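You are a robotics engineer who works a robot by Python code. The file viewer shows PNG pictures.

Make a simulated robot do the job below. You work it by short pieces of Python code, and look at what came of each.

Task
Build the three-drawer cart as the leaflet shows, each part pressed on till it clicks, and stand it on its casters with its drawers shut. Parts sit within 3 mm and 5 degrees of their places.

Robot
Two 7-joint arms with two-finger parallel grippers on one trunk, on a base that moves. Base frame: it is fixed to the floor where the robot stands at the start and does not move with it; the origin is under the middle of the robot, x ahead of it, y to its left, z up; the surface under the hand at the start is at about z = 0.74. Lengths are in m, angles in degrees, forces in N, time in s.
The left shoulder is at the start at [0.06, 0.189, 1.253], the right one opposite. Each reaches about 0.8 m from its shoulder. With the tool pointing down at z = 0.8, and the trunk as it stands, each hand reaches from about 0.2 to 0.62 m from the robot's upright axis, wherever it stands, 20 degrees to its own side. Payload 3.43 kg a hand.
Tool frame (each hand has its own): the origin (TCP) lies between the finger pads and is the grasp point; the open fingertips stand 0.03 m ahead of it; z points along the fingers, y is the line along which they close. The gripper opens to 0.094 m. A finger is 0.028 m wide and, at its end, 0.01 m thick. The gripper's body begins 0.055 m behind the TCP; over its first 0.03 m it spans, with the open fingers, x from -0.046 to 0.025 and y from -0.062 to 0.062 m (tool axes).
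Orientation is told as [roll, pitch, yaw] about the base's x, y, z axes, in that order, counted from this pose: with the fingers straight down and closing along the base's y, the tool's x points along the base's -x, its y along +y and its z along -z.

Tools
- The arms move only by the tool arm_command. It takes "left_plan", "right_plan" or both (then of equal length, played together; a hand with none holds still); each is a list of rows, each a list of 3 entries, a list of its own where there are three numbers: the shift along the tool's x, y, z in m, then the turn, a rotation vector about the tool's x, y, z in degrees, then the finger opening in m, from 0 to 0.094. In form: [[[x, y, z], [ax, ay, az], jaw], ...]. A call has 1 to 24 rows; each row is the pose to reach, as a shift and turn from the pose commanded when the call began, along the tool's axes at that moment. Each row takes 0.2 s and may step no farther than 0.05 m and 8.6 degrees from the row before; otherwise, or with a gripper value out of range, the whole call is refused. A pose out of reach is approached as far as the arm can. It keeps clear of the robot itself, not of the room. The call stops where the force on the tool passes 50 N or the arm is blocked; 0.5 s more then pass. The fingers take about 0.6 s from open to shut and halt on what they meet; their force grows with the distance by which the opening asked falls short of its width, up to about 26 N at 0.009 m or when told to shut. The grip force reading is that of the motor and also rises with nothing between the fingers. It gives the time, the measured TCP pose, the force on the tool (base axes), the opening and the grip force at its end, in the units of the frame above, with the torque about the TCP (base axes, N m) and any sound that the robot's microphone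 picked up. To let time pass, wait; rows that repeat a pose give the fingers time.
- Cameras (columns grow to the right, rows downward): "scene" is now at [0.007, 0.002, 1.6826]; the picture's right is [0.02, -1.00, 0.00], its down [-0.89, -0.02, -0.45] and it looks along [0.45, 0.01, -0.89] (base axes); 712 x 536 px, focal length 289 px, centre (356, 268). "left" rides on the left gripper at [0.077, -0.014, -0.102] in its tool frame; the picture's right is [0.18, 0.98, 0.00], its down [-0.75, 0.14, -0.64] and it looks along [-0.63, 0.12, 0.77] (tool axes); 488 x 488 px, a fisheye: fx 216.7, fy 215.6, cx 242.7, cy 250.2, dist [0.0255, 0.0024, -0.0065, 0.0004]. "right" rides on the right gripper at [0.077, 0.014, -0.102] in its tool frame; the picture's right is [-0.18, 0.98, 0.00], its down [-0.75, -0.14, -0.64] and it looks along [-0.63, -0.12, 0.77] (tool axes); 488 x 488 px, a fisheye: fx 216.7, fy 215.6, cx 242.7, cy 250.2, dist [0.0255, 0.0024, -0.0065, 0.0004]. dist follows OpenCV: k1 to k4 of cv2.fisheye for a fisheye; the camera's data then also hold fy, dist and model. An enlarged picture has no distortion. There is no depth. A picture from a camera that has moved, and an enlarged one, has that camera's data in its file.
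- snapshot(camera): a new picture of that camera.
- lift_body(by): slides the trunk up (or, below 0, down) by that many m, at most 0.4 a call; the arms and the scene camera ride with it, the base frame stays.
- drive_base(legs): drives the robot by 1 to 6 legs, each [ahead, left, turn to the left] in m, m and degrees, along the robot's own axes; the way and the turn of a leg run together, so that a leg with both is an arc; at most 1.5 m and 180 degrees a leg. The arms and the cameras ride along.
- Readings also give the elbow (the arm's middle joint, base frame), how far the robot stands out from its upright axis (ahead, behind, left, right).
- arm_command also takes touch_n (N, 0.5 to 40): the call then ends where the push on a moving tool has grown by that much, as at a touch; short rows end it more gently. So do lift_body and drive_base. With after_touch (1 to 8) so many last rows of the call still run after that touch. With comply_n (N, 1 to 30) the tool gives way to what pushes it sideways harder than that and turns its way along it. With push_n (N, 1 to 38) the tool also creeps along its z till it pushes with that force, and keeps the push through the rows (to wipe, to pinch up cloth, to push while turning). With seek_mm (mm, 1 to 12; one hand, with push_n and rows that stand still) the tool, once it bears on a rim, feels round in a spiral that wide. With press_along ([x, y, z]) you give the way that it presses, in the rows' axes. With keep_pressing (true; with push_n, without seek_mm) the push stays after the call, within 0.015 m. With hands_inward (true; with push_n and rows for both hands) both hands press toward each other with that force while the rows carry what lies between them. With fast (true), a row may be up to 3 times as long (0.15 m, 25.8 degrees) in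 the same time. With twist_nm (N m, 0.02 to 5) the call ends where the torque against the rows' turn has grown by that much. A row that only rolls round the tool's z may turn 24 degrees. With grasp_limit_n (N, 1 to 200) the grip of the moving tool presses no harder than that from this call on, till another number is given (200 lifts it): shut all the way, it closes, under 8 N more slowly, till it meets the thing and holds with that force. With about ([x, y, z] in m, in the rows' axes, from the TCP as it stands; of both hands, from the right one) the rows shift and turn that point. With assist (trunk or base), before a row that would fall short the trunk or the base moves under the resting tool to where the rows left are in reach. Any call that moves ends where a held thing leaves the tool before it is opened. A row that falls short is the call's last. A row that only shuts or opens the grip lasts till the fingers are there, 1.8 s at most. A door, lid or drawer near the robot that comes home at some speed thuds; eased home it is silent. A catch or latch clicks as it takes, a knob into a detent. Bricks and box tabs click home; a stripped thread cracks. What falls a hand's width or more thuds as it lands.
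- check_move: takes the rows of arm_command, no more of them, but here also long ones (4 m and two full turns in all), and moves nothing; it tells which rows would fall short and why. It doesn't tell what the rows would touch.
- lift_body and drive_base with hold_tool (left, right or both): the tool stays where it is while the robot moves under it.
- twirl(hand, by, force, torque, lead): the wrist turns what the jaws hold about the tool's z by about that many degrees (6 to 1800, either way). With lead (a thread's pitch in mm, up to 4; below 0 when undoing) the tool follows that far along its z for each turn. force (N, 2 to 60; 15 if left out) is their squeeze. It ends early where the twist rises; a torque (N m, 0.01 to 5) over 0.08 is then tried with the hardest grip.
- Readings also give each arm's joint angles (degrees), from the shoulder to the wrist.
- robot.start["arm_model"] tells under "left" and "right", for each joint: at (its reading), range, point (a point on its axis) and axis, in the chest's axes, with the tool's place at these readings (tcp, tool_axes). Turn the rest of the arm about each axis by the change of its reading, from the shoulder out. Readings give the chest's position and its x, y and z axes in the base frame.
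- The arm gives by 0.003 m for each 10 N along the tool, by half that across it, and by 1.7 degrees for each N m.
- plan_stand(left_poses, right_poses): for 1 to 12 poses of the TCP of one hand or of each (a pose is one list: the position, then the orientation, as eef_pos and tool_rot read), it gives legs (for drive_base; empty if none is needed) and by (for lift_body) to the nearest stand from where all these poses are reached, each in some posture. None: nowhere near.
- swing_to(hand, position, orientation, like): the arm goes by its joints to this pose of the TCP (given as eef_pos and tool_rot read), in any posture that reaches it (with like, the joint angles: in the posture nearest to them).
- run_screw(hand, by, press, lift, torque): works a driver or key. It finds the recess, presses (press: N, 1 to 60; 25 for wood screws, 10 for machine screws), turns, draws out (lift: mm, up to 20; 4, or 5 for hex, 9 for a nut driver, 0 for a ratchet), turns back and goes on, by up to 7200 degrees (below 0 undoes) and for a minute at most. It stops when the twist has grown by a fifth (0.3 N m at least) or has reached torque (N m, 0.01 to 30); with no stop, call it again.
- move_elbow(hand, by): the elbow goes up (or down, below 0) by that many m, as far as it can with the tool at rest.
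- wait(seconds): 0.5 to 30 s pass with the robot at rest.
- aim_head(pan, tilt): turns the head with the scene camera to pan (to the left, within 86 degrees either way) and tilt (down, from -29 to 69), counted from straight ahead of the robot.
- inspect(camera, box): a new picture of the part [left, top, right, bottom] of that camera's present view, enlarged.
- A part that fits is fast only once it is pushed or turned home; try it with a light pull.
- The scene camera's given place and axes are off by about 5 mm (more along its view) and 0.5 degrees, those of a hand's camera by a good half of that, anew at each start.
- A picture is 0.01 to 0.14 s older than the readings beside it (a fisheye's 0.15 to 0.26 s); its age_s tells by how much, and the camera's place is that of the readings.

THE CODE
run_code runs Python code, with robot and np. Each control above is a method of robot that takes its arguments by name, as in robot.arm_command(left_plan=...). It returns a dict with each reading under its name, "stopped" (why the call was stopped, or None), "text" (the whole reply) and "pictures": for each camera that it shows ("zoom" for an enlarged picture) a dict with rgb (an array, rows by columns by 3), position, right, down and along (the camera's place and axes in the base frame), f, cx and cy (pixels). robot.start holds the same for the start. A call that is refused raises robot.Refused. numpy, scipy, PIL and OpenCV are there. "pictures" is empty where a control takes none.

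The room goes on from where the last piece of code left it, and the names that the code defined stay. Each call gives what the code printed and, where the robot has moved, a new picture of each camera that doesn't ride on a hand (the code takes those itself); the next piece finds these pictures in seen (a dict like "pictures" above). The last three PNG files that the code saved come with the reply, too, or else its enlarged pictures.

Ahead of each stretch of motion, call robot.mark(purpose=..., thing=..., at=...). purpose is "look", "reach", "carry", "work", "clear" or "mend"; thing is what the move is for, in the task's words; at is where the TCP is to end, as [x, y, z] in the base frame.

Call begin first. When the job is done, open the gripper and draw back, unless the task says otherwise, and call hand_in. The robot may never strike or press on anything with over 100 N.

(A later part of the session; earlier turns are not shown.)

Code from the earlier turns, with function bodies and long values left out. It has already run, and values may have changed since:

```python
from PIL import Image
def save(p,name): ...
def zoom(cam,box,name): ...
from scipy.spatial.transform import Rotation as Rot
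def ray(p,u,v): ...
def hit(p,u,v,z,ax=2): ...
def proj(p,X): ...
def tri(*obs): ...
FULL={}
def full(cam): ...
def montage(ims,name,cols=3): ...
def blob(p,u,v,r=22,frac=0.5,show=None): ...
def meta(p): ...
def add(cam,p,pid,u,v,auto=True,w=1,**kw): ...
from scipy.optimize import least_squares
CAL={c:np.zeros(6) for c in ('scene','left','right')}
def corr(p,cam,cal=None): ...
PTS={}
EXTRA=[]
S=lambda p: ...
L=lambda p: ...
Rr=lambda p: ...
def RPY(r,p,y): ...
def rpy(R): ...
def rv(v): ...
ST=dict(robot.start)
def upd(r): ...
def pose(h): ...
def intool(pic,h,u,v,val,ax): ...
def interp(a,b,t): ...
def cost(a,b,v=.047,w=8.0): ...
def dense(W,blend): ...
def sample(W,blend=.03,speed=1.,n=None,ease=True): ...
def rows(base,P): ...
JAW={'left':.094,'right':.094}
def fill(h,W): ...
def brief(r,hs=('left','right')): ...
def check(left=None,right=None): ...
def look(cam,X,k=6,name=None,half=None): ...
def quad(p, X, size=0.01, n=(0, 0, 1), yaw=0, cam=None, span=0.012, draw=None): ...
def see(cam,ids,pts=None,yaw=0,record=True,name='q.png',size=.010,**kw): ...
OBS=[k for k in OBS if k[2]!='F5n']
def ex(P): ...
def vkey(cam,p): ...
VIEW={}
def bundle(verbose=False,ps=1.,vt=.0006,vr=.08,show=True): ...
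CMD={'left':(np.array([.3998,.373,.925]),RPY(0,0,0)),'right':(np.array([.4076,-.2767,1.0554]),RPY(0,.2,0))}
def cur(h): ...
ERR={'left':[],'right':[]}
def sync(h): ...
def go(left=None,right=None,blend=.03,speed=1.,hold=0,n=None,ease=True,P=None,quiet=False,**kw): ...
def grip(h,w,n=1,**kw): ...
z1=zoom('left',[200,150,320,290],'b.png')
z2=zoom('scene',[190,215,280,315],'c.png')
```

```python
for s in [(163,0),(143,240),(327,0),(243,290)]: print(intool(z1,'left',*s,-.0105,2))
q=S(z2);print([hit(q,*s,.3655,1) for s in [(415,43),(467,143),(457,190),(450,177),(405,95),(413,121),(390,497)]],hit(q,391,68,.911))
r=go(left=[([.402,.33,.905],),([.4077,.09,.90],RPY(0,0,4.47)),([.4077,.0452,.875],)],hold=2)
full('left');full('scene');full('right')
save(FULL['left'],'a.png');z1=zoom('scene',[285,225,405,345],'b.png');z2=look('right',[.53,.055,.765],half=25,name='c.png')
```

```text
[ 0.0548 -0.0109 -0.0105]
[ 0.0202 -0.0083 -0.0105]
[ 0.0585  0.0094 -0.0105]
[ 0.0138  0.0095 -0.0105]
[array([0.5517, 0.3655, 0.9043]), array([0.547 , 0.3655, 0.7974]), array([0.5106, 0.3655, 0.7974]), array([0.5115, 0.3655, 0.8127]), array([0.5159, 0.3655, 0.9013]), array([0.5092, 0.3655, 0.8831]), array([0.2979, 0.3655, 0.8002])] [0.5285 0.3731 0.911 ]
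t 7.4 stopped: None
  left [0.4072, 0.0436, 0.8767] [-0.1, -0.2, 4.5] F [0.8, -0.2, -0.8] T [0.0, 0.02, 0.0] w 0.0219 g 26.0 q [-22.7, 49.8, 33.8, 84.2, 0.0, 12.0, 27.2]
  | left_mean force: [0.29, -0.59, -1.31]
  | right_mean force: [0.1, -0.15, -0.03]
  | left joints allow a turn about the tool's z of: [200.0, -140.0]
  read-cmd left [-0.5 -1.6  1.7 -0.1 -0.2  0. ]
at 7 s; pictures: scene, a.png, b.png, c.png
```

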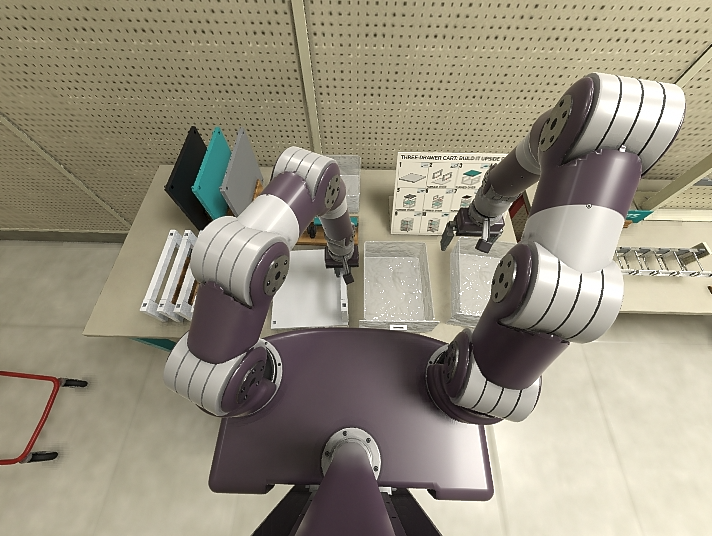

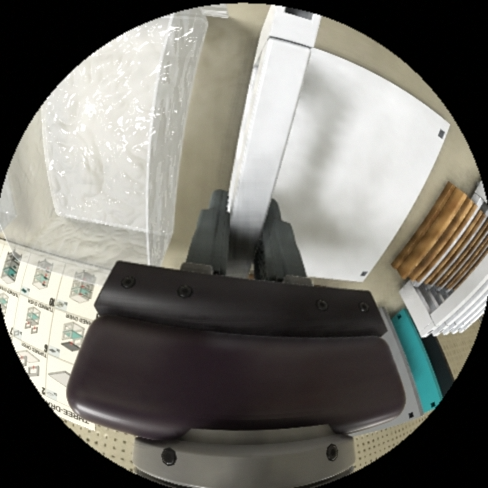

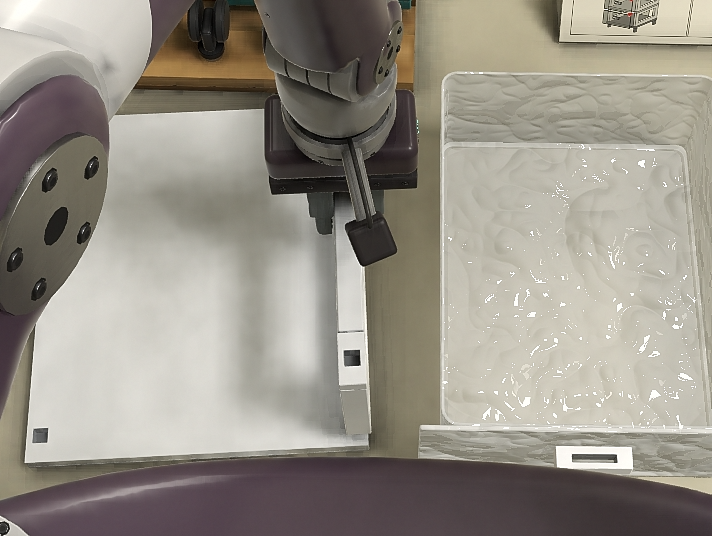

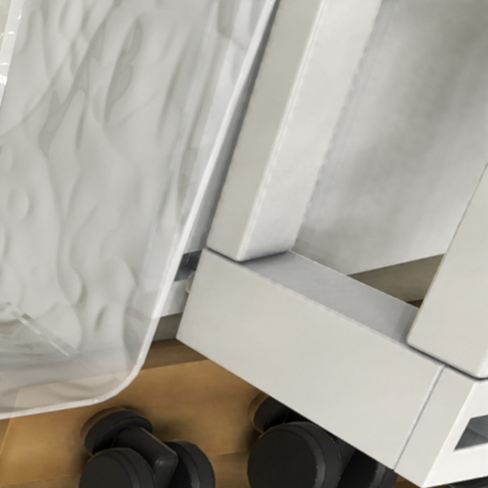

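```python
q=S(z1);zt=.864+.022
print('near socket',quad(z1,[.2832,.0357,zt],cam='scene',yaw=4.5)[1:],'B2',PTS['B2'])
print('near end: top',hit(q,339.5,384,zt),hit(q,367.5,383,zt),'bottom',hit(q,347,434,zt-.11),hit(q,369,433,zt-.11))
q=Rr(z2);print([hit(q,*s,.046,1) for s in [(177,340),(206,248),(423,487),(444,365)]],proj(q,PTS['B1']))
za=zoom('left',[0,230,90,330],'a.png');zb=zoom('left',[10,310,110,430],'b.png')
for n,z in(('a.png',za),('b.png',zb)): Image.fromarray(z['rgb'][::-1,::-1].astype(np.uint8)).resize((976,976),Image.LANCZOS).save(n)
```

```text
near socket (array([0.2844, 0.0334, 0.886 ]), np.float64(0.010800000000000028), np.float32(22.608652)) B2 [0.2832 0.0357 0.7538]
near end: top [0.2667 0.0407 0.886 ] [0.2679 0.0228 0.886 ] bottom [0.2659 0.0398 0.776 ] [0.267 0.024 0.776]
[array([0.5528, 0.046 , 0.7742]), array([0.5183, 0.046 , 0.7711]), array([0.5516, 0.046 , 0.8854]), array([0.518 , 0.046 , 0.8721])] [186.712  265.9456]
at 7 s; pictures: a.png, b.png
```

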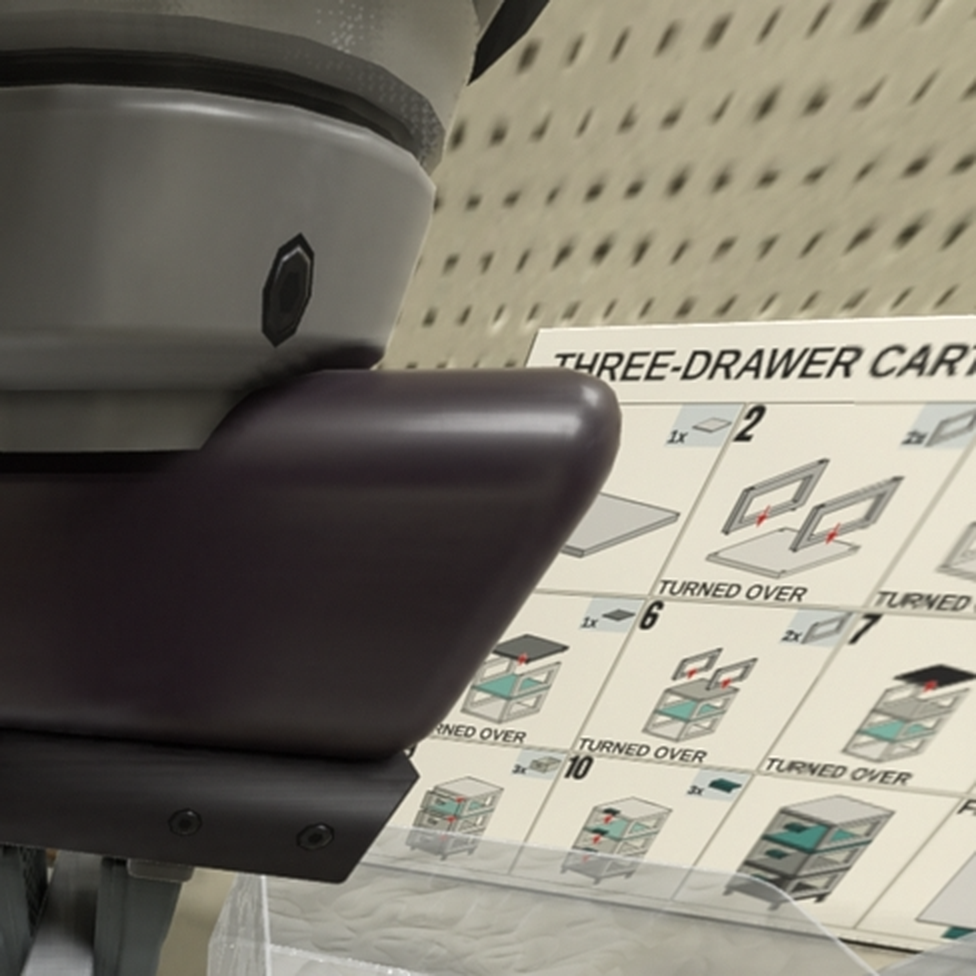

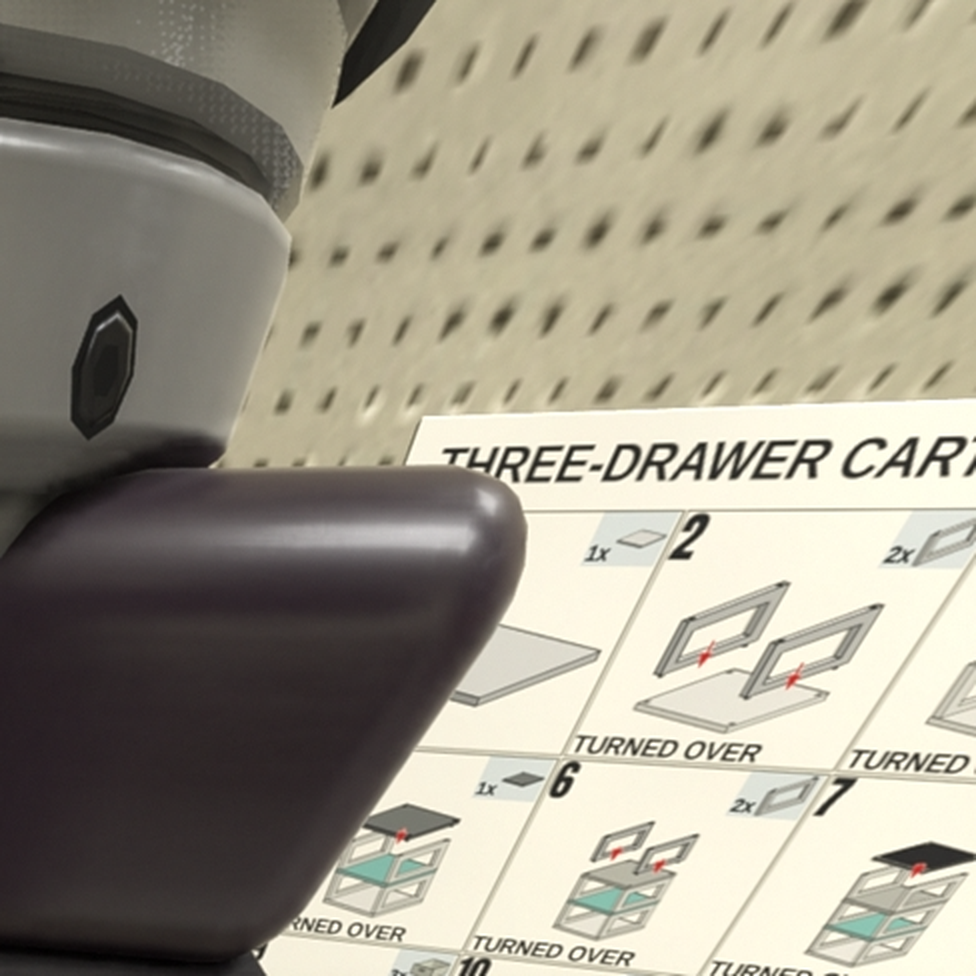

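```python
robot.mark(purpose='work',thing='first side frame',at=[.4065,.0475,.853])
R=RPY(0,0,4.47)
P=[(np.array([.4065,.0475,z]),R,0) for z in (.871,.867,.864,.861,.859,.857,.855,.853,.851,.849)]
r=go(P={'left':P},touch_n=6)
```

```text
t 9.8 stopped: stopped in row 9 (left hand): the force on the tool changed by as much as was asked; the commanded pose now lies on the row's line, as far along as the tool got
  left [0.4064, 0.047, 0.8575] [0.1, 0.0, 4.5] F [0.7, -0.5, -1.4] T [0.02, 0.17, -0.03] w 0.0219 g 25.7 q [-22.3, 52.9, 34.1, 82.1, -0.5, 10.8, 27.3]
  | left joints allow a turn about the tool's z of: [200.0, -140.0]
  | heard: snap
  | stopped in row 9 (left hand): the force on the tool changed by as much as was asked; the commanded pose now lies on the row's line, as far along as the tool got
  read-cmd left [0. 0. 0. 0. 0. 0.]
at 10 s; pictures: scene
```

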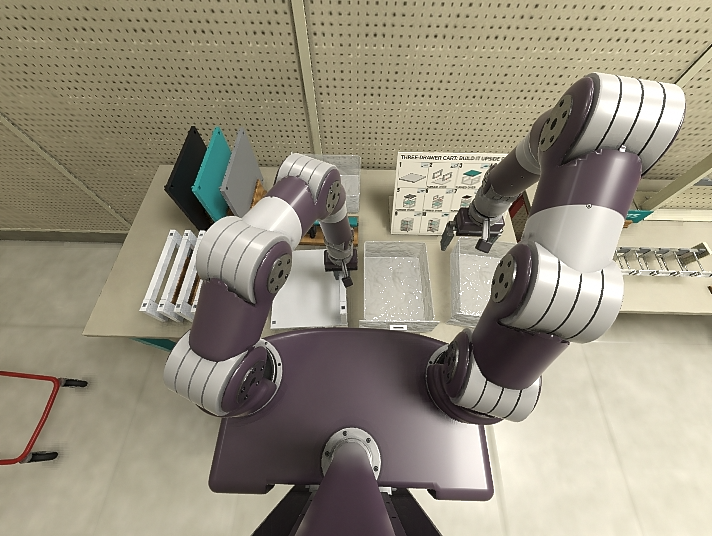

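```python
z2=look('right',[.53,.055,.765],half=25,name='a.png')
r=go(P={'left':[(*CMD['left'],0)]*5},push_n=20)
full('right');full('scene')
z3=look('right',[.53,.055,.765],half=25,name='b.png');z1=zoom('scene',[310,280,380,340],'c.png')
```

```text
t 10.9 stopped: None
  left [0.4069, 0.0466, 0.8571] [0.0, -0.1, 4.5] F [-3.4, 2.9, 18.2] T [0.08, 0.18, 0.08] w 0.0219 g 26.3 q [-22.2, 53.3, 33.9, 81.5, 0.2, 11.2, 26.5]
  | left_mean force: [-2.22, 1.63, 16.65]
  | right_mean force: [0.12, -0.34, 0.02]
  | left joints allow a turn about the tool's z of: [200.0, -140.0]
  read-cmd left [0. 0. 0. 0. 0. 0.]
at 11 s; pictures: scene, a.png, b.png, c.png
```

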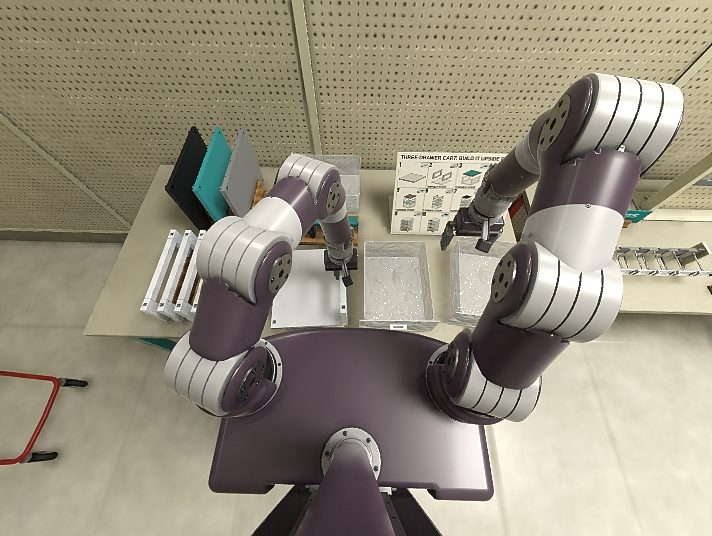

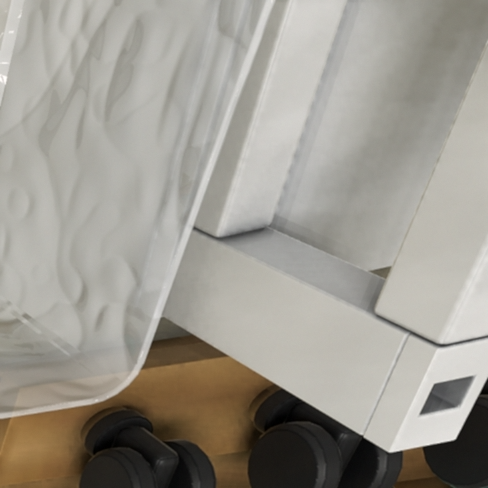

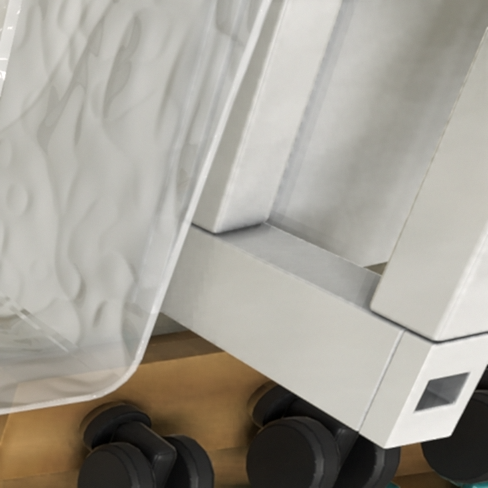

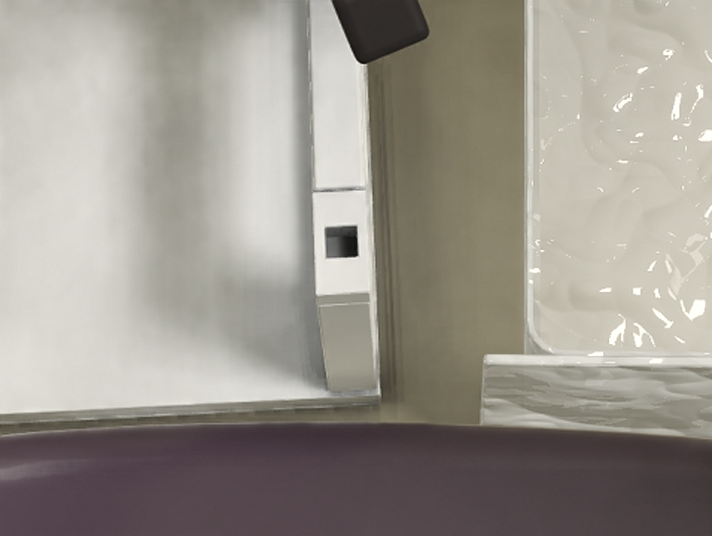

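```python
p0,R=CMD['left'];R=RPY(0,0,4.47)
r=go(P={'left':[(p0+[0,0,z],R,0) for z in(.003,.006,.007,.007,.007,.007)]})
full('scene');z1=zoom('scene',[262,270,362,345],'c.png')
print(quad(z1,PTS['B3'],cam='scene',yaw=4.5)[1:],PTS['B3'])
```

```text
t 12.4 stopped: None
  left [0.408, 0.047, 0.8572] [-0.2, 0.0, 4.5] F [-0.4, 0.3, -1.2] T [0.01, 0.02, 0.07] w 0.0219 g 25.9 q [-22.2, 53.0, 34.1, 81.9, 0.1, 10.7, 26.7]
  | left_mean force: [0.13, 0.09, -1.14]
  | right_mean force: [0.24, -0.15, 0.06]
  | left joints allow a turn about the tool's z of: [200.0, -140.0]
  read-cmd left [ 1.1  0.4 -6.9 -0.2 -0.   0. ]
(array([0.2663, 0.2666, 0.7538]), np.float64(0.01120000000000003), np.float32(19.472727)) [0.2653 0.2655 0.7538]
at 12 s; pictures: scene, c.png
```

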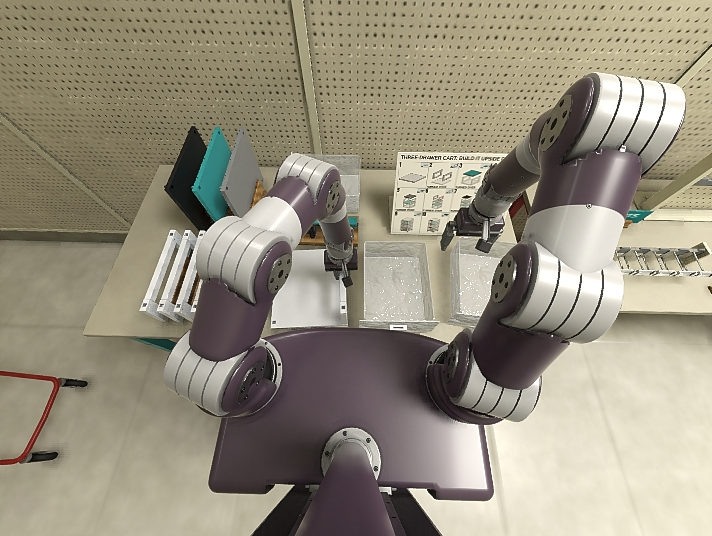

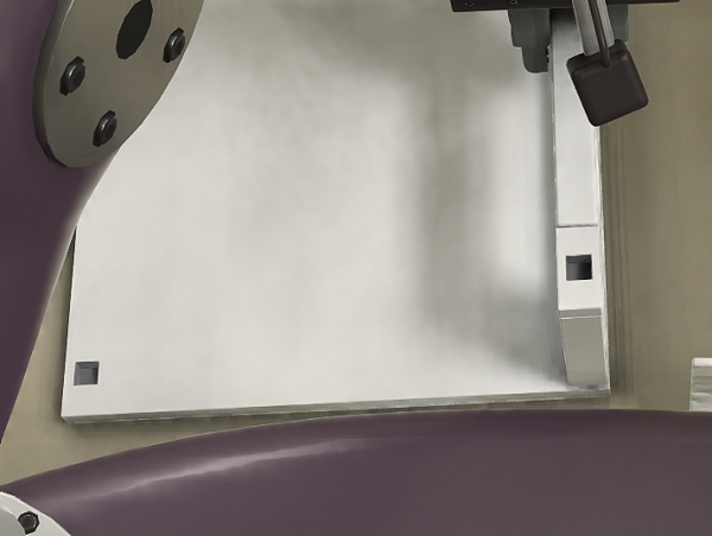

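```python
sync('left');p0=CMD['left'][0].copy()
r=go(P={'left':[(p0+[0,0,z],R,0) for z in(.003,.004,.004,.004,.004,.004)]})
full('scene');z1=zoom('scene',[262,270,362,345],'c.png')
print(quad(z1,PTS['B3'],cam='scene',yaw=4.5)[1:],PTS['B3'])
```

```text
t 13.6 stopped: None
  left [0.4069, 0.0476, 0.86] [0.1, -0.1, 4.5] F [-1.4, 0.4, -2.6] T [-0.27, 0.01, 0.01] w 0.0219 g 25.8 q [-22.3, 52.4, 34.1, 82.4, -0.5, 10.9, 27.3]
  | left_mean force: [-0.2, -0.09, -3.37]
  | right_mean force: [-0.04, -0.16, 0.12]
  | left joints allow a turn about the tool's z of: [200.0, -140.0]
  read-cmd left [-1.1  0.6 -1.2  0.1 -0.1  0. ]
(array([0.2666, 0.2673, 0.7538]), np.float64(0.01120000000000003), np.float32(19.517416)) [0.2653 0.2655 0.7538]
at 14 s; pictures: scene, c.png
```

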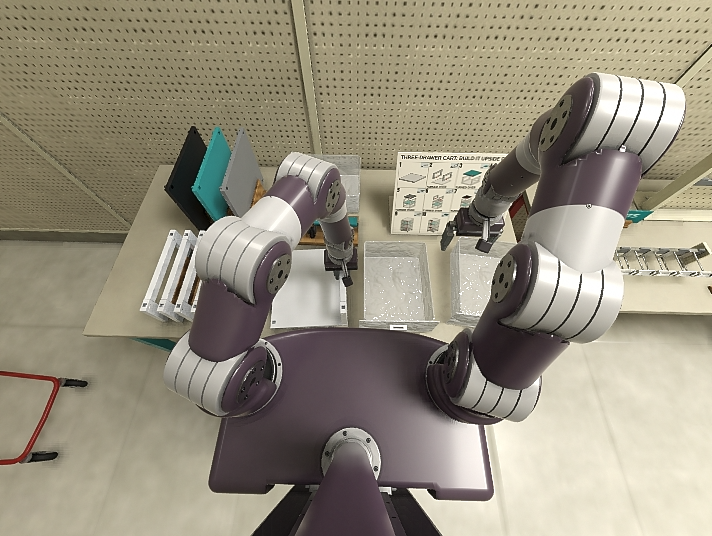

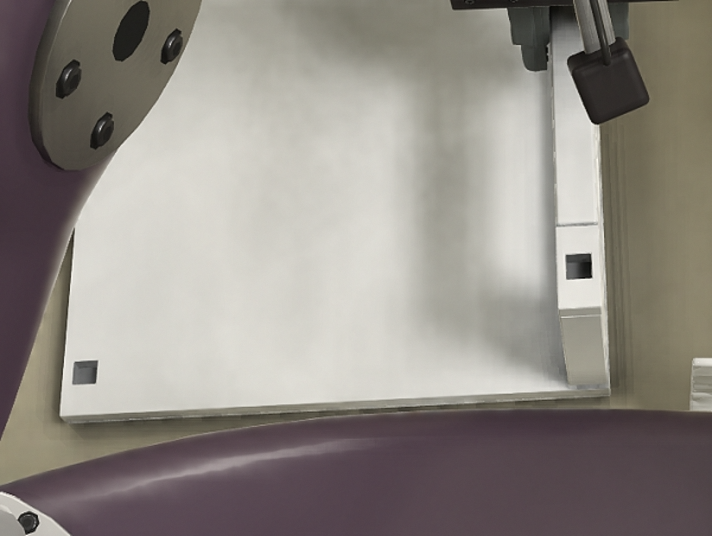

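```python
r=go(P={'left':[(p0+[0,0,z],R,0) for z in(.001,-.0005)]},quiet=True)
robot.mark(purpose='clear',thing='first side frame',at=[.407,.047,.92])
r=grip('left',.036,quiet=True)
robot.mark(purpose='reach',thing='second side frame',at=[.402,.4246,.854])
r=go(left=[([.407,.047,.925],),([.402,.4246,.925],RPY(0,0,0),.035),([.402,.4246,.854],)],blend=.025)
full('scene');o=see('scene',['B0','B3'],yaw=4.5,record=False)
```

```text
t 19.0 stopped: None
  left [0.4015, 0.4258, 0.8555] [-0.1, 0.0, 0.0] F [-0.5, -0.6, 1.0] T [-0.02, 0.0, 0.0] w 0.036 g 0.1 q [34.8, 58.6, 29.1, 73.8, 0.0, 18.4, -34.7]
  | left joints allow a turn about the tool's z of: [130.0, -200.0]
  read-cmd left [-0.5  1.2  1.5 -0.1  0.   0. ]
scene B0 [0.5154 0.286  0.7538] off mm [0.5 1.  0. ] size 10.8 score 20.3
scene B3 [0.2658 0.2672 0.7538] off mm [0.5 1.6 0. ] size 10.8 score 20.8
at 19 s; pictures: scene, q.png
```

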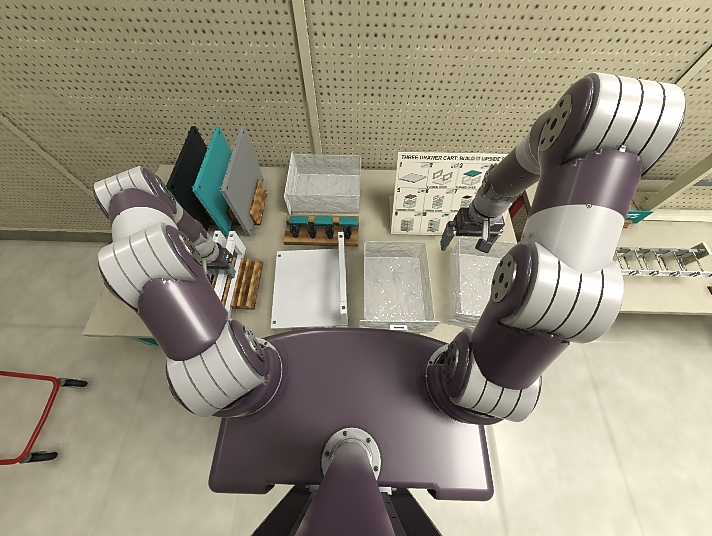

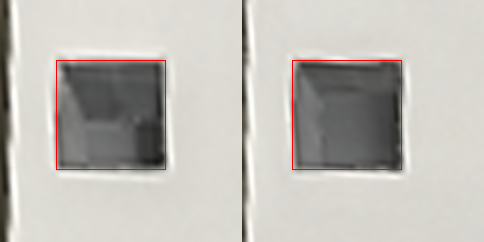

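```python
PTS['B0']=o['B0'][2];PTS['B3']=o['B3'][2]
r=grip('left',0,quiet=True);print(r['left_width'])
robot.mark(purpose='carry',thing='second side frame',at=[.390,.2766,.858])
R=RPY(0,0,4.31)
r=go(left=[([.402,.4246,.915],),([.390,.29,.915],R),([.390,.2775,.876],)],blend=.02,hold=2)
full('scene');full('right');full('left')
zt=.864+.022
z1=look('scene',[.266,.267,.85],name='a.png');z2=look('right',[.515,.286,.79],half=25,name='b.png');save(FULL['left'],'c.png')
```

```text
0.0217
t 21.6 stopped: None
  left [0.3883, 0.2763, 0.8791] [0.2, -0.2, 4.1] F [0.0, -0.6, -1.3] T [0.0, 0.01, -0.03] w 0.0217 g 26.0 q [15.0, 44.6, 38.9, 90.4, -1.5, 5.8, -9.2]
  | left_mean force: [0.56, 0.2, -1.37]
  | right_mean force: [-0.3, 0.39, 0.04]
  | left joints allow a turn about the tool's z of: [320.0, -180.0]
  read-cmd left [-1.7 -1.2  3.1  0.2 -0.2 -0.2]
at 22 s; pictures: scene, a.png, b.png, c.png
```

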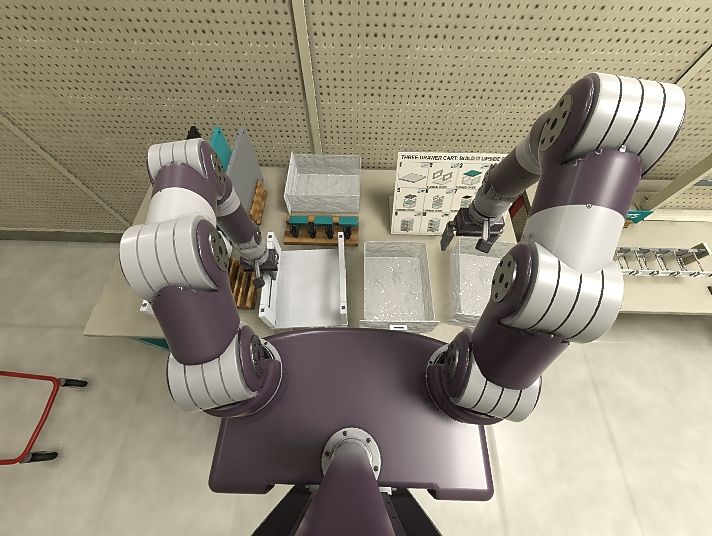

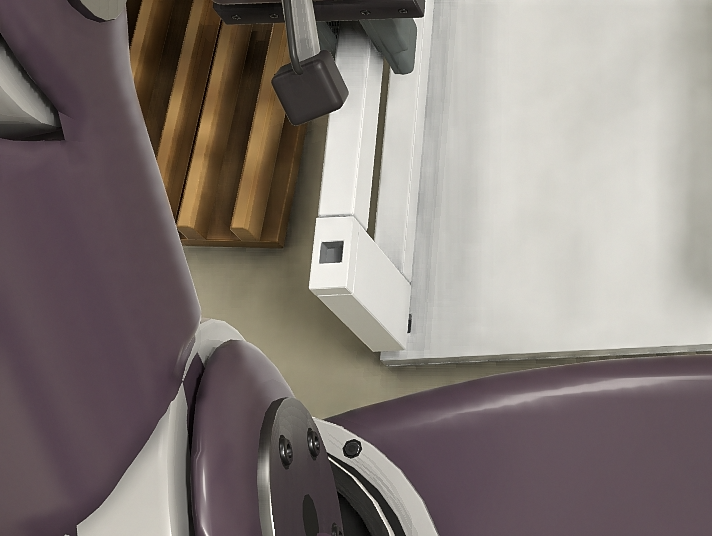

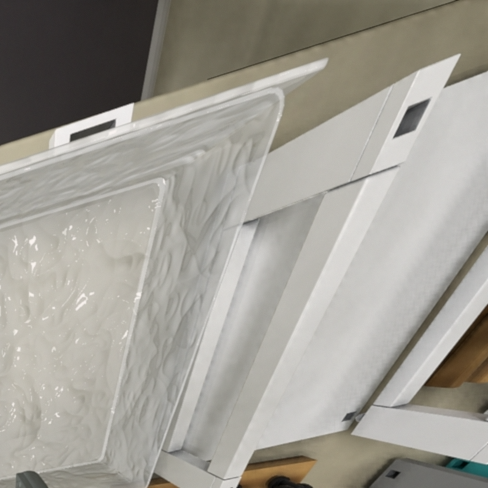

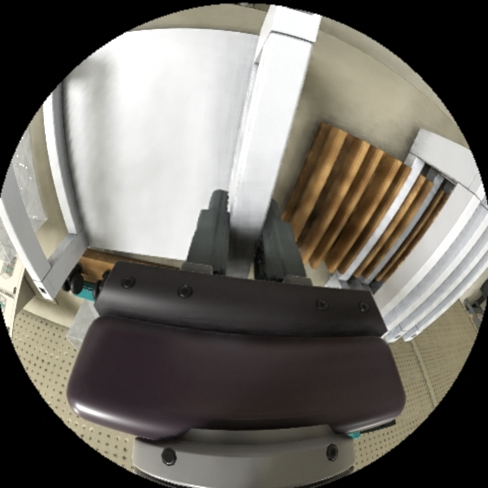

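```python
zt=.8876
T={'n':np.r_[PTS['B3'][:2],zt],'f':np.r_[PTS['B0'][:2],zt]}
o=see('scene',['n','f'],pts=T,yaw=4.3,record=False,name='a.png')
T={'R1n':np.array([.2838,.0372,.8665]),'R1f':np.array([.5333,.0562,.8665])}
a=see('scene',['R1n','R1f'],pts=T,yaw=4.3,name='b.png');b=see('right',['R1n','R1f'],pts=T,yaw=4.3,name='c.png')
for k in T: print(tri((S(a[k][0]),*a[k][1]),(Rr(b[k][0]),*b[k][1])))
```

```text
scene n [0.2622 0.2671 0.8876] off mm [-3.6 -0.1  0. ] size 10.8 score 22.4
scene f [0.5123 0.2844 0.8876] off mm [-3.1 -1.6  0. ] size 10.8 score 21.7
scene R1n [0.2834 0.0368 0.8665] off mm [-0.4 -0.4  0. ] size 10.8 score 23.5
scene R1f [0.5329 0.056  0.8665] off mm [-0.4 -0.2  0. ] size 10.8 score 22.5
right R1n [0.2821 0.0389 0.8665] off mm [-1.7  1.7  0. ] size 10.8 score 20.1
right R1f [0.532  0.0579 0.8665] off mm [-1.3  1.7  0. ] size 10.8 score 19.2
(array([0.2825, 0.0366, 0.8688]), [0.0001, 0.0001])
(array([0.531 , 0.0558, 0.8686]), [0.0004, 0.0004])
at 22 s; pictures: a.png, b.png, c.png
```

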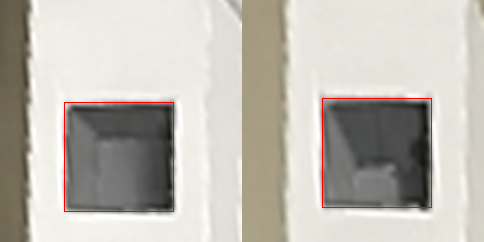

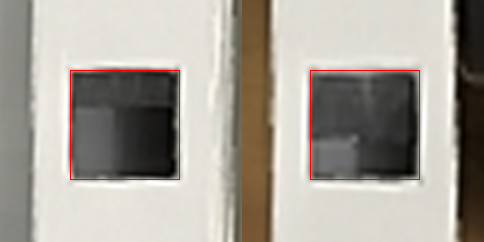

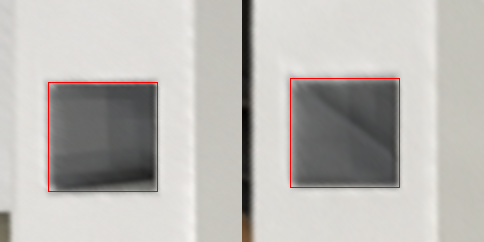

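```python
robot.mark(purpose='work',thing='second side frame',at=[.393,.278,.857])
R=RPY(0,0,4.6)
P=[(np.array([.3928,.2782,z]),R,0) for z in (.872,.868,.864,.861,.858,.856,.854,.852,.851)]
r=go(P={'left':P},touch_n=14)
```

```text
t 24.0 stopped: stopped in row 9 (left hand): the force on the tool changed by as much as was asked; the commanded pose now lies on the row's line, as far along as the tool got
  left [0.3923, 0.2803, 0.8572] [0.3, 0.0, 4.6] F [0.2, 0.0, -0.4] T [-0.1, -0.1, -0.09] w 0.0216 g 26.5 q [15.0, 49.0, 38.6, 86.4, -2.7, 5.8, -7.7]
  | left joints allow a turn about the tool's z of: [320.0, -180.0]
  | heard: snap
  | stopped in row 9 (left hand): the force on the tool changed by as much as was asked; the commanded pose now lies on the row's line, as far along as the tool got
  read-cmd left [0. 0. 0. 0. 0. 0.]
at 24 s; pictures: scene
```

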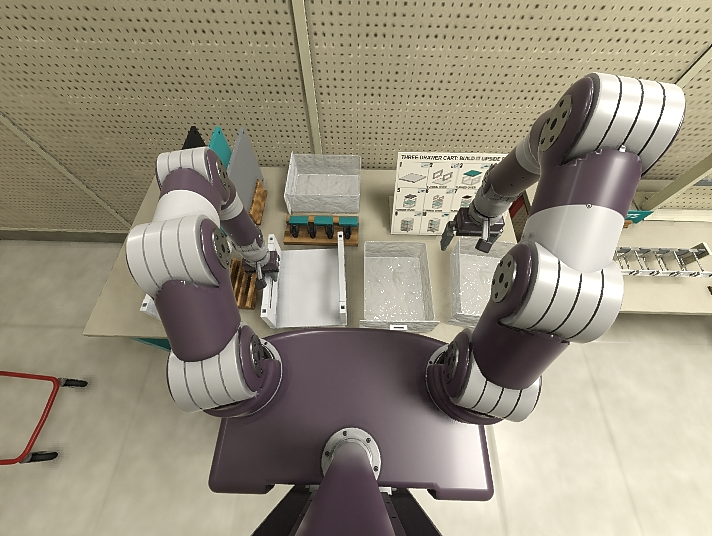

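```python
AL=25.;DIN=.025;DEL=.056
Rg=RPY(0,-(90-AL),0);Rp=rv([0,0,4.3])@rv([-90,0,0])@Rg
C=np.array([.3995,.162,0])
def ps(left=None,right=None):
    kw={}
    for h,P in(('left',left),('right',right)):
        if P is not None: kw[h+'_poses']=[[float(x) for x in (*p,*rpy(R))] for p,R in P]
    r=robot.plan_stand(**kw);print(r['text'].replace('\n',' '));return r
pl=lambda z:(C+rv([0,0,4.3])@np.array([-.144+DIN,DEL,z]),Rp)
for y,z in((.497,.873),(.412,.998),(.582,1.123)):
    print(y);pk=[((.622,y,.934),Rg),((.622,y,1.065),Rg),((.56,y,.963),Rg),((.33,y,1.065),Rg)]
    ps(pk);ps([pl(z),pl(z+.05)]);ps(pk+[pl(z),pl(z+.05)])
W=[([.392,.28,.93],),([.45,.46,1.0],Rg),([.56,.497,.963],),([.622,.497,.934],),([.622,.497,1.065],),([.33,.497,1.065],),(pl(.99)[0],Rp),(pl(.873)[0],)]
r=check(left=W)
```

```text
0.497
legs: [[0.075, 0.075, 0.0]] by: 0.0
legs: [] by: 0.0
legs: [[0.075, 0.0, 0.0]] by: 0.0
0.412
legs: [] by: -0.1
legs: [] by: 0.1
legs: [[0.075, -0.075, 0.0]] by: 0.0
0.582
legs: [[0.075, 0.075, 0.0]] by: -0.1
legs: [[0.0, -0.075, 0.0]] by: 0.0
legs: [[-0.075, 0.3, 0.0]] by: -0.1
left hand would fall short: row 6, 7, 8 (row 6: joint 3, 6 at its end (1 is at the shoulder); short by 0.069 m and 0.0 degrees; another posture of the arm reaches the last pose; with assist the robot looks for a place from which the rows are in reach)
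at 24 s; pictures: scene
```

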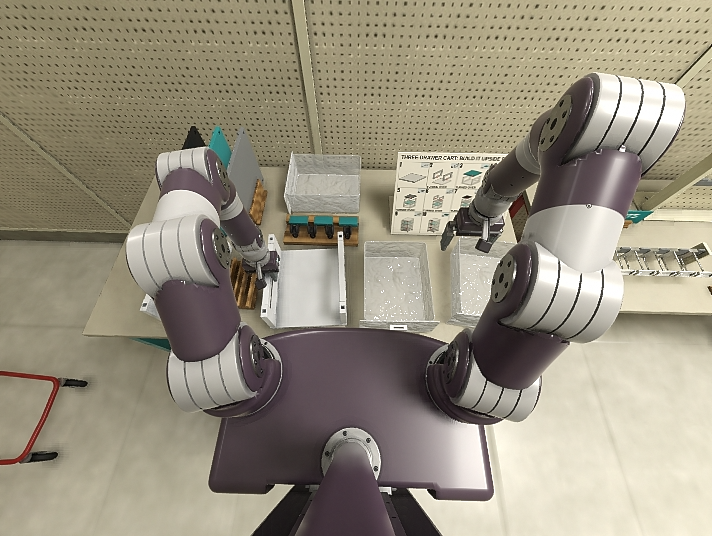

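```python
AM=robot.start['arm_model']
def rodr(a,t):
    K=np.array([[0,-a[2],a[1]],[a[2],0,-a[0]],[-a[1],a[0],0]]);return np.eye(3)+np.sin(t)*K+(1-np.cos(t))*K@K
def fk(h,q,chest=None):
    m=AM[h];R=np.eye(3);t=np.zeros(3);pts=[];axs=[]
    for i in range(7):
        a=np.array(m['axis'][i]);a/=np.linalg.norm(a);c=np.array(m['point'][i]);pts.append(R@c+t);axs.append(R@a)
        Ri=rodr(a,np.radians(q[i]-m['at'][i]));t=R@(c-Ri@c)+t;R=R@Ri
    p=R@np.array(m['tcp'])+t;Rt=R@np.array(m['tool_axes']).T;pts=np.array(pts);axs=np.array(axs)
    cp,cR=chest if chest is not None else chestnow()
    return cR@p+cp,cR@Rt,pts@cR.T+cp,axs@cR.T
def chestnow(): return np.array(ST['chest position']),np.array(ST['chest axes']).T
def chestat(x,y,hd=0,dz=0): return np.array([x+.003,y+.001,1.253+dz]),rv([0,0,hd])
def ik(h,q,p,R,chest=None,it=60):
    q=np.array(q,float);rg=np.array(AM[h]['range'])
    for k in range(it):
        a,Ra,pts,axs=fk(h,q,chest);e=np.r_[p-a,.2*Rot.from_matrix(R@Ra.T).as_rotvec()]
        if np.linalg.norm(e)<2e-4: break
        J=np.c_[np.cross(axs,a-pts),.2*axs].T
        m=np.minimum(q-rg[:,0],rg[:,1]-q);w=np.clip(m/25,.05,1)
        dq=np.degrees(w*(J.T@np.linalg.solve((J*w)@J.T+2e-4*np.eye(6),e)));dq*=min(1,6/np.abs(dq).max())
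        q=np.clip(q+dq,rg[:,0],rg[:,1])
    return q,np.linalg.norm(e)
def simpath(h,q,W,chest=None,show=True):
    out=[]
    for a,b in zip(W[:-1],W[1:]):
        for s in sample([a,b],ease=False): q,e=ik(h,q,s[0],s[1],chest);out.append((q,e))
        if show: pts=fk(h,q,chest)[2];print(np.round(b[0],3),np.round(q),'err %.4f'%e,'wrist',np.round(pts[5],2),'elbow',np.round(pts[3],2))
    return out
print(fk('left',ST['left_joint angles'])[0],ST['left_eef_pos'])
q0=[38,50,25,70,30,-50,-60]
for bx,by,dz in((0,0,0),(0,.15,0),(-.05,.15,0),(-.05,.25,0)):
    ch=chestat(bx,by,0,dz);print('stand',bx,by,dz)
    q,e=ik('left',q0,np.array([.56,.497,.963]),Rg,ch,300)
    W=[(np.array(p),R,0) for p,R in[([.56,.497,.963],Rg),([.622,.497,.934],Rg),([.622,.497,1.065],Rg),([.33,.497,1.065],Rg),pl(.99),pl(.873)]]
    simpath('left',q,W,ch)
```

```text
[0.3928 0.2783 0.8582] [0.3923, 0.2803, 0.8572]
stand 0 0 0
[0.622 0.497 0.934] [ 39.  80.  15.  53. -57. -43.  30.] err 0.0000 wrist [0.44 0.5  1.02] elbow [0.3  0.39 1.23]
[0.622 0.497 1.065] [ 39.  58.  17.  69. -61. -41.  35.] err 0.0001 wrist [0.44 0.5  1.15] elbow [0.29 0.38 1.35]
[0.33  0.497 1.065] [ 75.  33.  35. 104. -79. -63.   9.] err 0.0001 wrist [0.14 0.5  1.15] elbow [0.13 0.43 1.41]
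[0.277 0.209 0.99 ] [ 76.  70.  50. 107. -94. -85.  43.] err 0.0000 wrist [0.08 0.28 0.99] elbow [0.13 0.45 1.2 ]
[0.277 0.209 0.873] [ 76.  94.  44.  82. -95. -86.  51.] err 0.0000 wrist [0.08 0.28 0.87] elbow [0.12 0.42 1.1 ]
stand 0 0.15 0
[0.622 0.497 0.934] [ 23.  64.  32.  67. -27. -50.   8.] err 0.0001 wrist [0.44 0.5  1.02] elbow [0.34 0.45 1.27]
[0.622 0.497 1.065] [ 23.  41.  32.  83. -30. -44.  13.] err 0.0001 wrist [0.44 0.5  1.15] elbow [0.31 0.44 1.39]
[0.33  0.497 1.065] [ 62.  17.  54. 122. -58. -72. -13.] err 0.0000 wrist [0.14 0.5  1.15] elbow [0.16 0.52 1.42]
[0.277 0.209 0.99 ] [ -68.   42.   95.   78.   53. -113.  118.] err 0.0001 wrist [0.08 0.28 0.99] elbow [0.13 0.16 1.23]
[0.277 0.209 0.873] [ -68.   76.   93.   38.   51. -107.  110.] err 0.0000 wrist [0.08 0.28 0.87] elbow [0.12 0.2  1.13]
stand -0.05 0.15 0
[0.622 0.497 0.934] [ 20.  72.  25.  58. -28. -41.  13.] err 0.0000 wrist [0.44 0.5  1.02] elbow [0.3  0.45 1.25]
[0.622 0.497 1.065] [ 20.  49.  26.  74. -32. -37.  18.] err 0.0001 wrist [0.44 0.5  1.15] elbow [0.28 0.44 1.36]
[0.33  0.497 1.065] [ 50.  19.  52. 118. -47. -71.  -7.] err 0.0002 wrist [0.14 0.5  1.15] elbow [0.15 0.5  1.42]
[0.277 0.209 0.99 ] [ -39.   38.   95.   75.   20. -115.   99.] err 0.0049 wrist [0.09 0.28 0.99] elbow [0.16 0.22 1.25]
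[0.277 0.209 0.873] [ -39.   73.   92.   36.   19. -110.   97.] err 0.0002 wrist [0.08 0.28 0.87] elbow [0.14 0.24 1.14]
stand -0.05 0.25 0
[0.622 0.497 0.934] [  8.  67.  30.  62. -10. -44.   4.] err 0.0000 wrist [0.44 0.5  1.02] elbow [0.31 0.48 1.26]
[0.622 0.497 1.065] [  8.  44.  31.  77. -11. -38.   6.] err 0.0001 wrist [0.44 0.5  1.15] elbow [0.28 0.48 1.38]
[0.33  0.497 1.065] [ 23.  13.  61. 125. -21. -82.  -7.] err 0.0002 wrist [0.14 0.5  1.15] elbow [0.19 0.52 1.42]
[0.277 0.209 0.99 ] [ -65.   44.   77.   78.   46. -103.  104.] err 0.0000 wrist [0.08 0.28 0.99] elbow [0.11 0.23 1.26]
[0.277 0.209 0.873] [ -65.   76.   69.   51.   46. -101.  102.] err 0.0000 wrist [0.08 0.28 0.87] elbow [0.1  0.24 1.14]
at 24 s; pictures: none, as the robot has not moved
```

```python
def tilt(az,t,yaw=0):
    # tool tipped outward by t degrees toward azimuth az
    return rv(np.array([np.sin(np.radians(az)),-np.cos(np.radians(az)),0])*t)@RPY(0,0,yaw)
G=np.array([.622,.497,.934]);PRE=G-.09*Rg[:,2]
W1=[([.392,.280,.925],),([.44,.295,.97],tilt(15.5,32,4)),([.50,.44,.985],RPY(0,-58,4)),(PRE,Rg,.045)]
Pp=sample(fill('left',W1),.03);print(len(Pp))
q=np.array(ST['left_joint angles'])
for s in Pp: q,e=ik('left',q,s[0],s[1]);print(np.round(s[0],3),np.round(q))
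r=check(left=[(s[0],s[1]) for s in Pp]+[(G,Rg),([.622,.497,1.065],),([.33,.497,1.065],),(pl(.99)[0],Rp),(pl(.873)[0],)])
```

```text
12
[0.392 0.28  0.881] [15. 45. 38. 90. -2.  7. -8.]
[0.397 0.282 0.922] [15. 37. 38. 95. -2.  6. -8.]
[0.408 0.285 0.939] [ 15.  32.  40.  99.   5.  -2. -16.]
[0.419 0.288 0.95 ] [ 16.  28.  44. 100.   1. -10. -12.]
[0.43  0.294 0.96 ] [ 16.  26.  46. 101.  -1. -19. -11.]
[0.443 0.307 0.969] [ 19.  25.  48. 101.  -6. -27.  -9.]
[0.458 0.339 0.975] [ 25.  28.  48.  98. -17. -34.  -4.]
[0.474 0.378 0.979] [ 33.  32.  47.  94. -29. -40.   1.]
[0.491 0.417 0.983] [ 39.  38.  44.  88. -39. -46.   7.]
[0.511 0.455 0.981] [ 43.  46.  40.  79. -48. -50.  12.]
[0.531 0.483 0.975] [ 46.  54.  36.  71. -54. -51.  17.]
[0.54  0.497 0.972] [ 46.  59.  33.  67. -57. -51.  20.]
every row is in reach
at 24 s; pictures: scene
```

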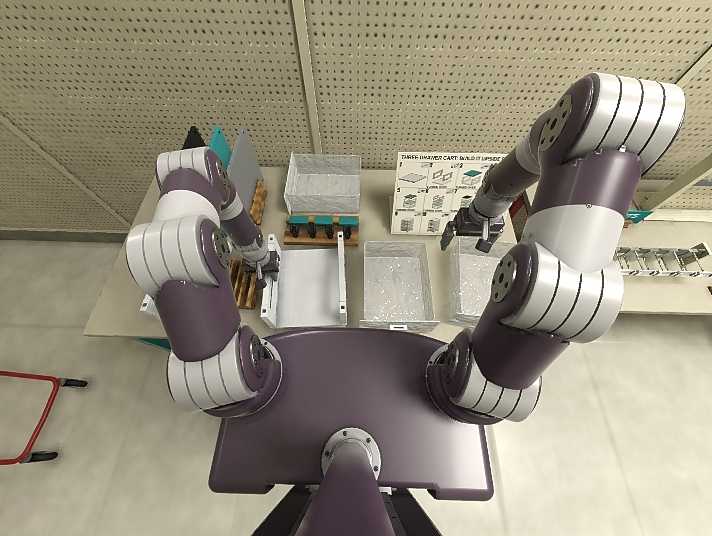

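```python
robot.mark(purpose='clear',thing='second side frame',at=[.392,.28,.925])
r=grip('left',.045,quiet=True)
robot.mark(purpose='reach',thing='teal shelf',at=G.tolist())
r=go(left=W1,hold=2)
full('left');full('scene');full('right');save(FULL['left'],'a.png')
T={'L1n':np.array([.267,.2685,.8675]),'L1f':np.array([.5165,.288,.8675]),'R1n':np.array([.2838,.0372,.8675]),'R1f':np.array([.5333,.0562,.8675])}
a=see('scene',list(T),pts=T,yaw=4.3,name='b.png',record=False);b=see('right',list(T),pts=T,yaw=4.3,name='c.png',record=False)
for k in T: print(k,tri((S(a[k][0]),*a[k][1]),(Rr(b[k][0]),*b[k][1])))
```

```text
t 27.4 stopped: None
  left [0.5395, 0.4944, 0.9733] [-0.2, -65.2, 0.0] F [-0.1, 0.5, 0.3] T [-0.01, -0.03, -0.01] w 0.045 g 0.1 q [46.2, 53.3, 42.8, 60.3, -58.3, -50.5, 22.1]
  | left_mean force: [0.45, 0.43, -0.28]
  | right_mean force: [0.06, 0.08, 0.14]
  | left joints allow a turn about the tool's z of: [220.0, -150.0]
  read-cmd left [-0.9 -2.6  1.3 -0.1 -0.2 -0.2]
scene L1n [0.267  0.2681 0.8675] off mm [ 0.  -0.4  0. ] size 10.8 score 21.7
scene L1f [0.5159 0.2874 0.8675] off mm [-0.6 -0.6  0. ] size 10.8 score 20.8
scene R1n [0.2843 0.0384 0.8675] off mm [0.5 1.2 0. ] size 10.8 score 23.7
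scene R1f [0.5334 0.0574 0.8675] off mm [0.1 1.2 0. ] size 10.8 score 21.8
right L1n [0.2559 0.2556 0.8675] off mm [-11.1 -12.9   0. ] size 8.8 score 0.0
right L1f [0.5162 0.2872 0.8675] off mm [-0.3 -0.8  0. ] size 10.4 score 12.9
right R1n [0.2844 0.0393 0.8675] off mm [0.6 2.1 0. ] size 10.8 score 19.2
right R1f [0.533  0.0576 0.8675] off mm [-0.3  1.4  0. ] size 10.8 score 19.3
L1n (array([0.2607, 0.2653, 0.8661]), [0.0069, 0.0069])
L1f (array([0.5162, 0.2874, 0.8673]), [0.0001, 0.0001])
R1n (array([0.2843, 0.0385, 0.868 ]), [0.0002, 0.0002])
R1f (array([0.533 , 0.0574, 0.8678]), [0.0002, 0.0002])
at 27 s; pictures: scene, a.png, b.png, c.png
```

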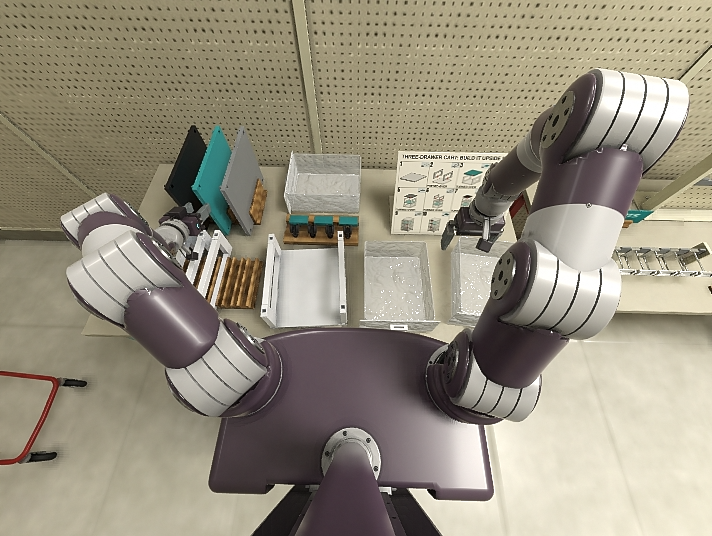

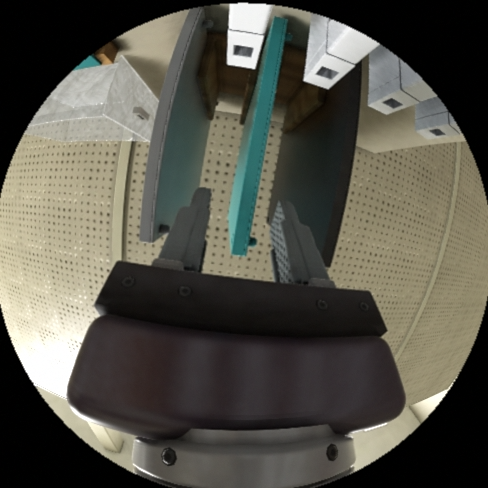

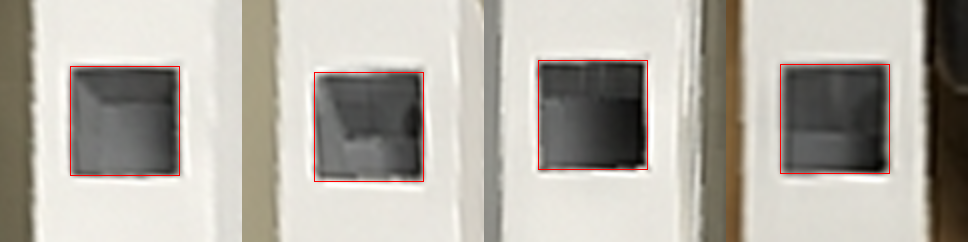

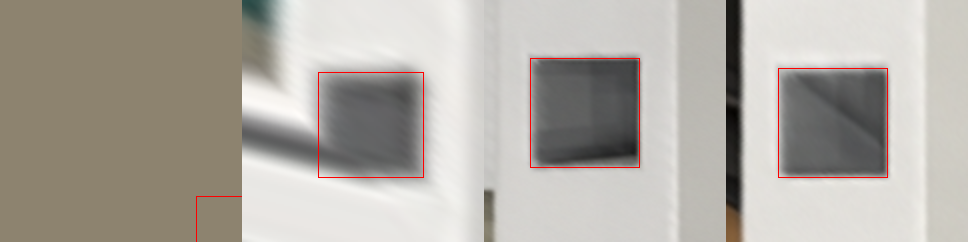

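```python
SOCK=np.array([a[k][2] for k in('L1f','R1f','R1n','L1n')]);print(SOCK.mean(0))
z1=zoom('left',[205,190,285,270],'a.png');z2=zoom('left',[245,5,305,65],'b.png');z3=look('scene',[.6,.497,1.0],name='c.png')
print(ST['chest position'],ST['trunk travel left (down, up)'])
```

```text
[0.4002 0.1628 0.8675]
[0.001, 0.0014, 1.2501] [-0.825, 0.165]
at 27 s; pictures: a.png, b.png, c.png
```

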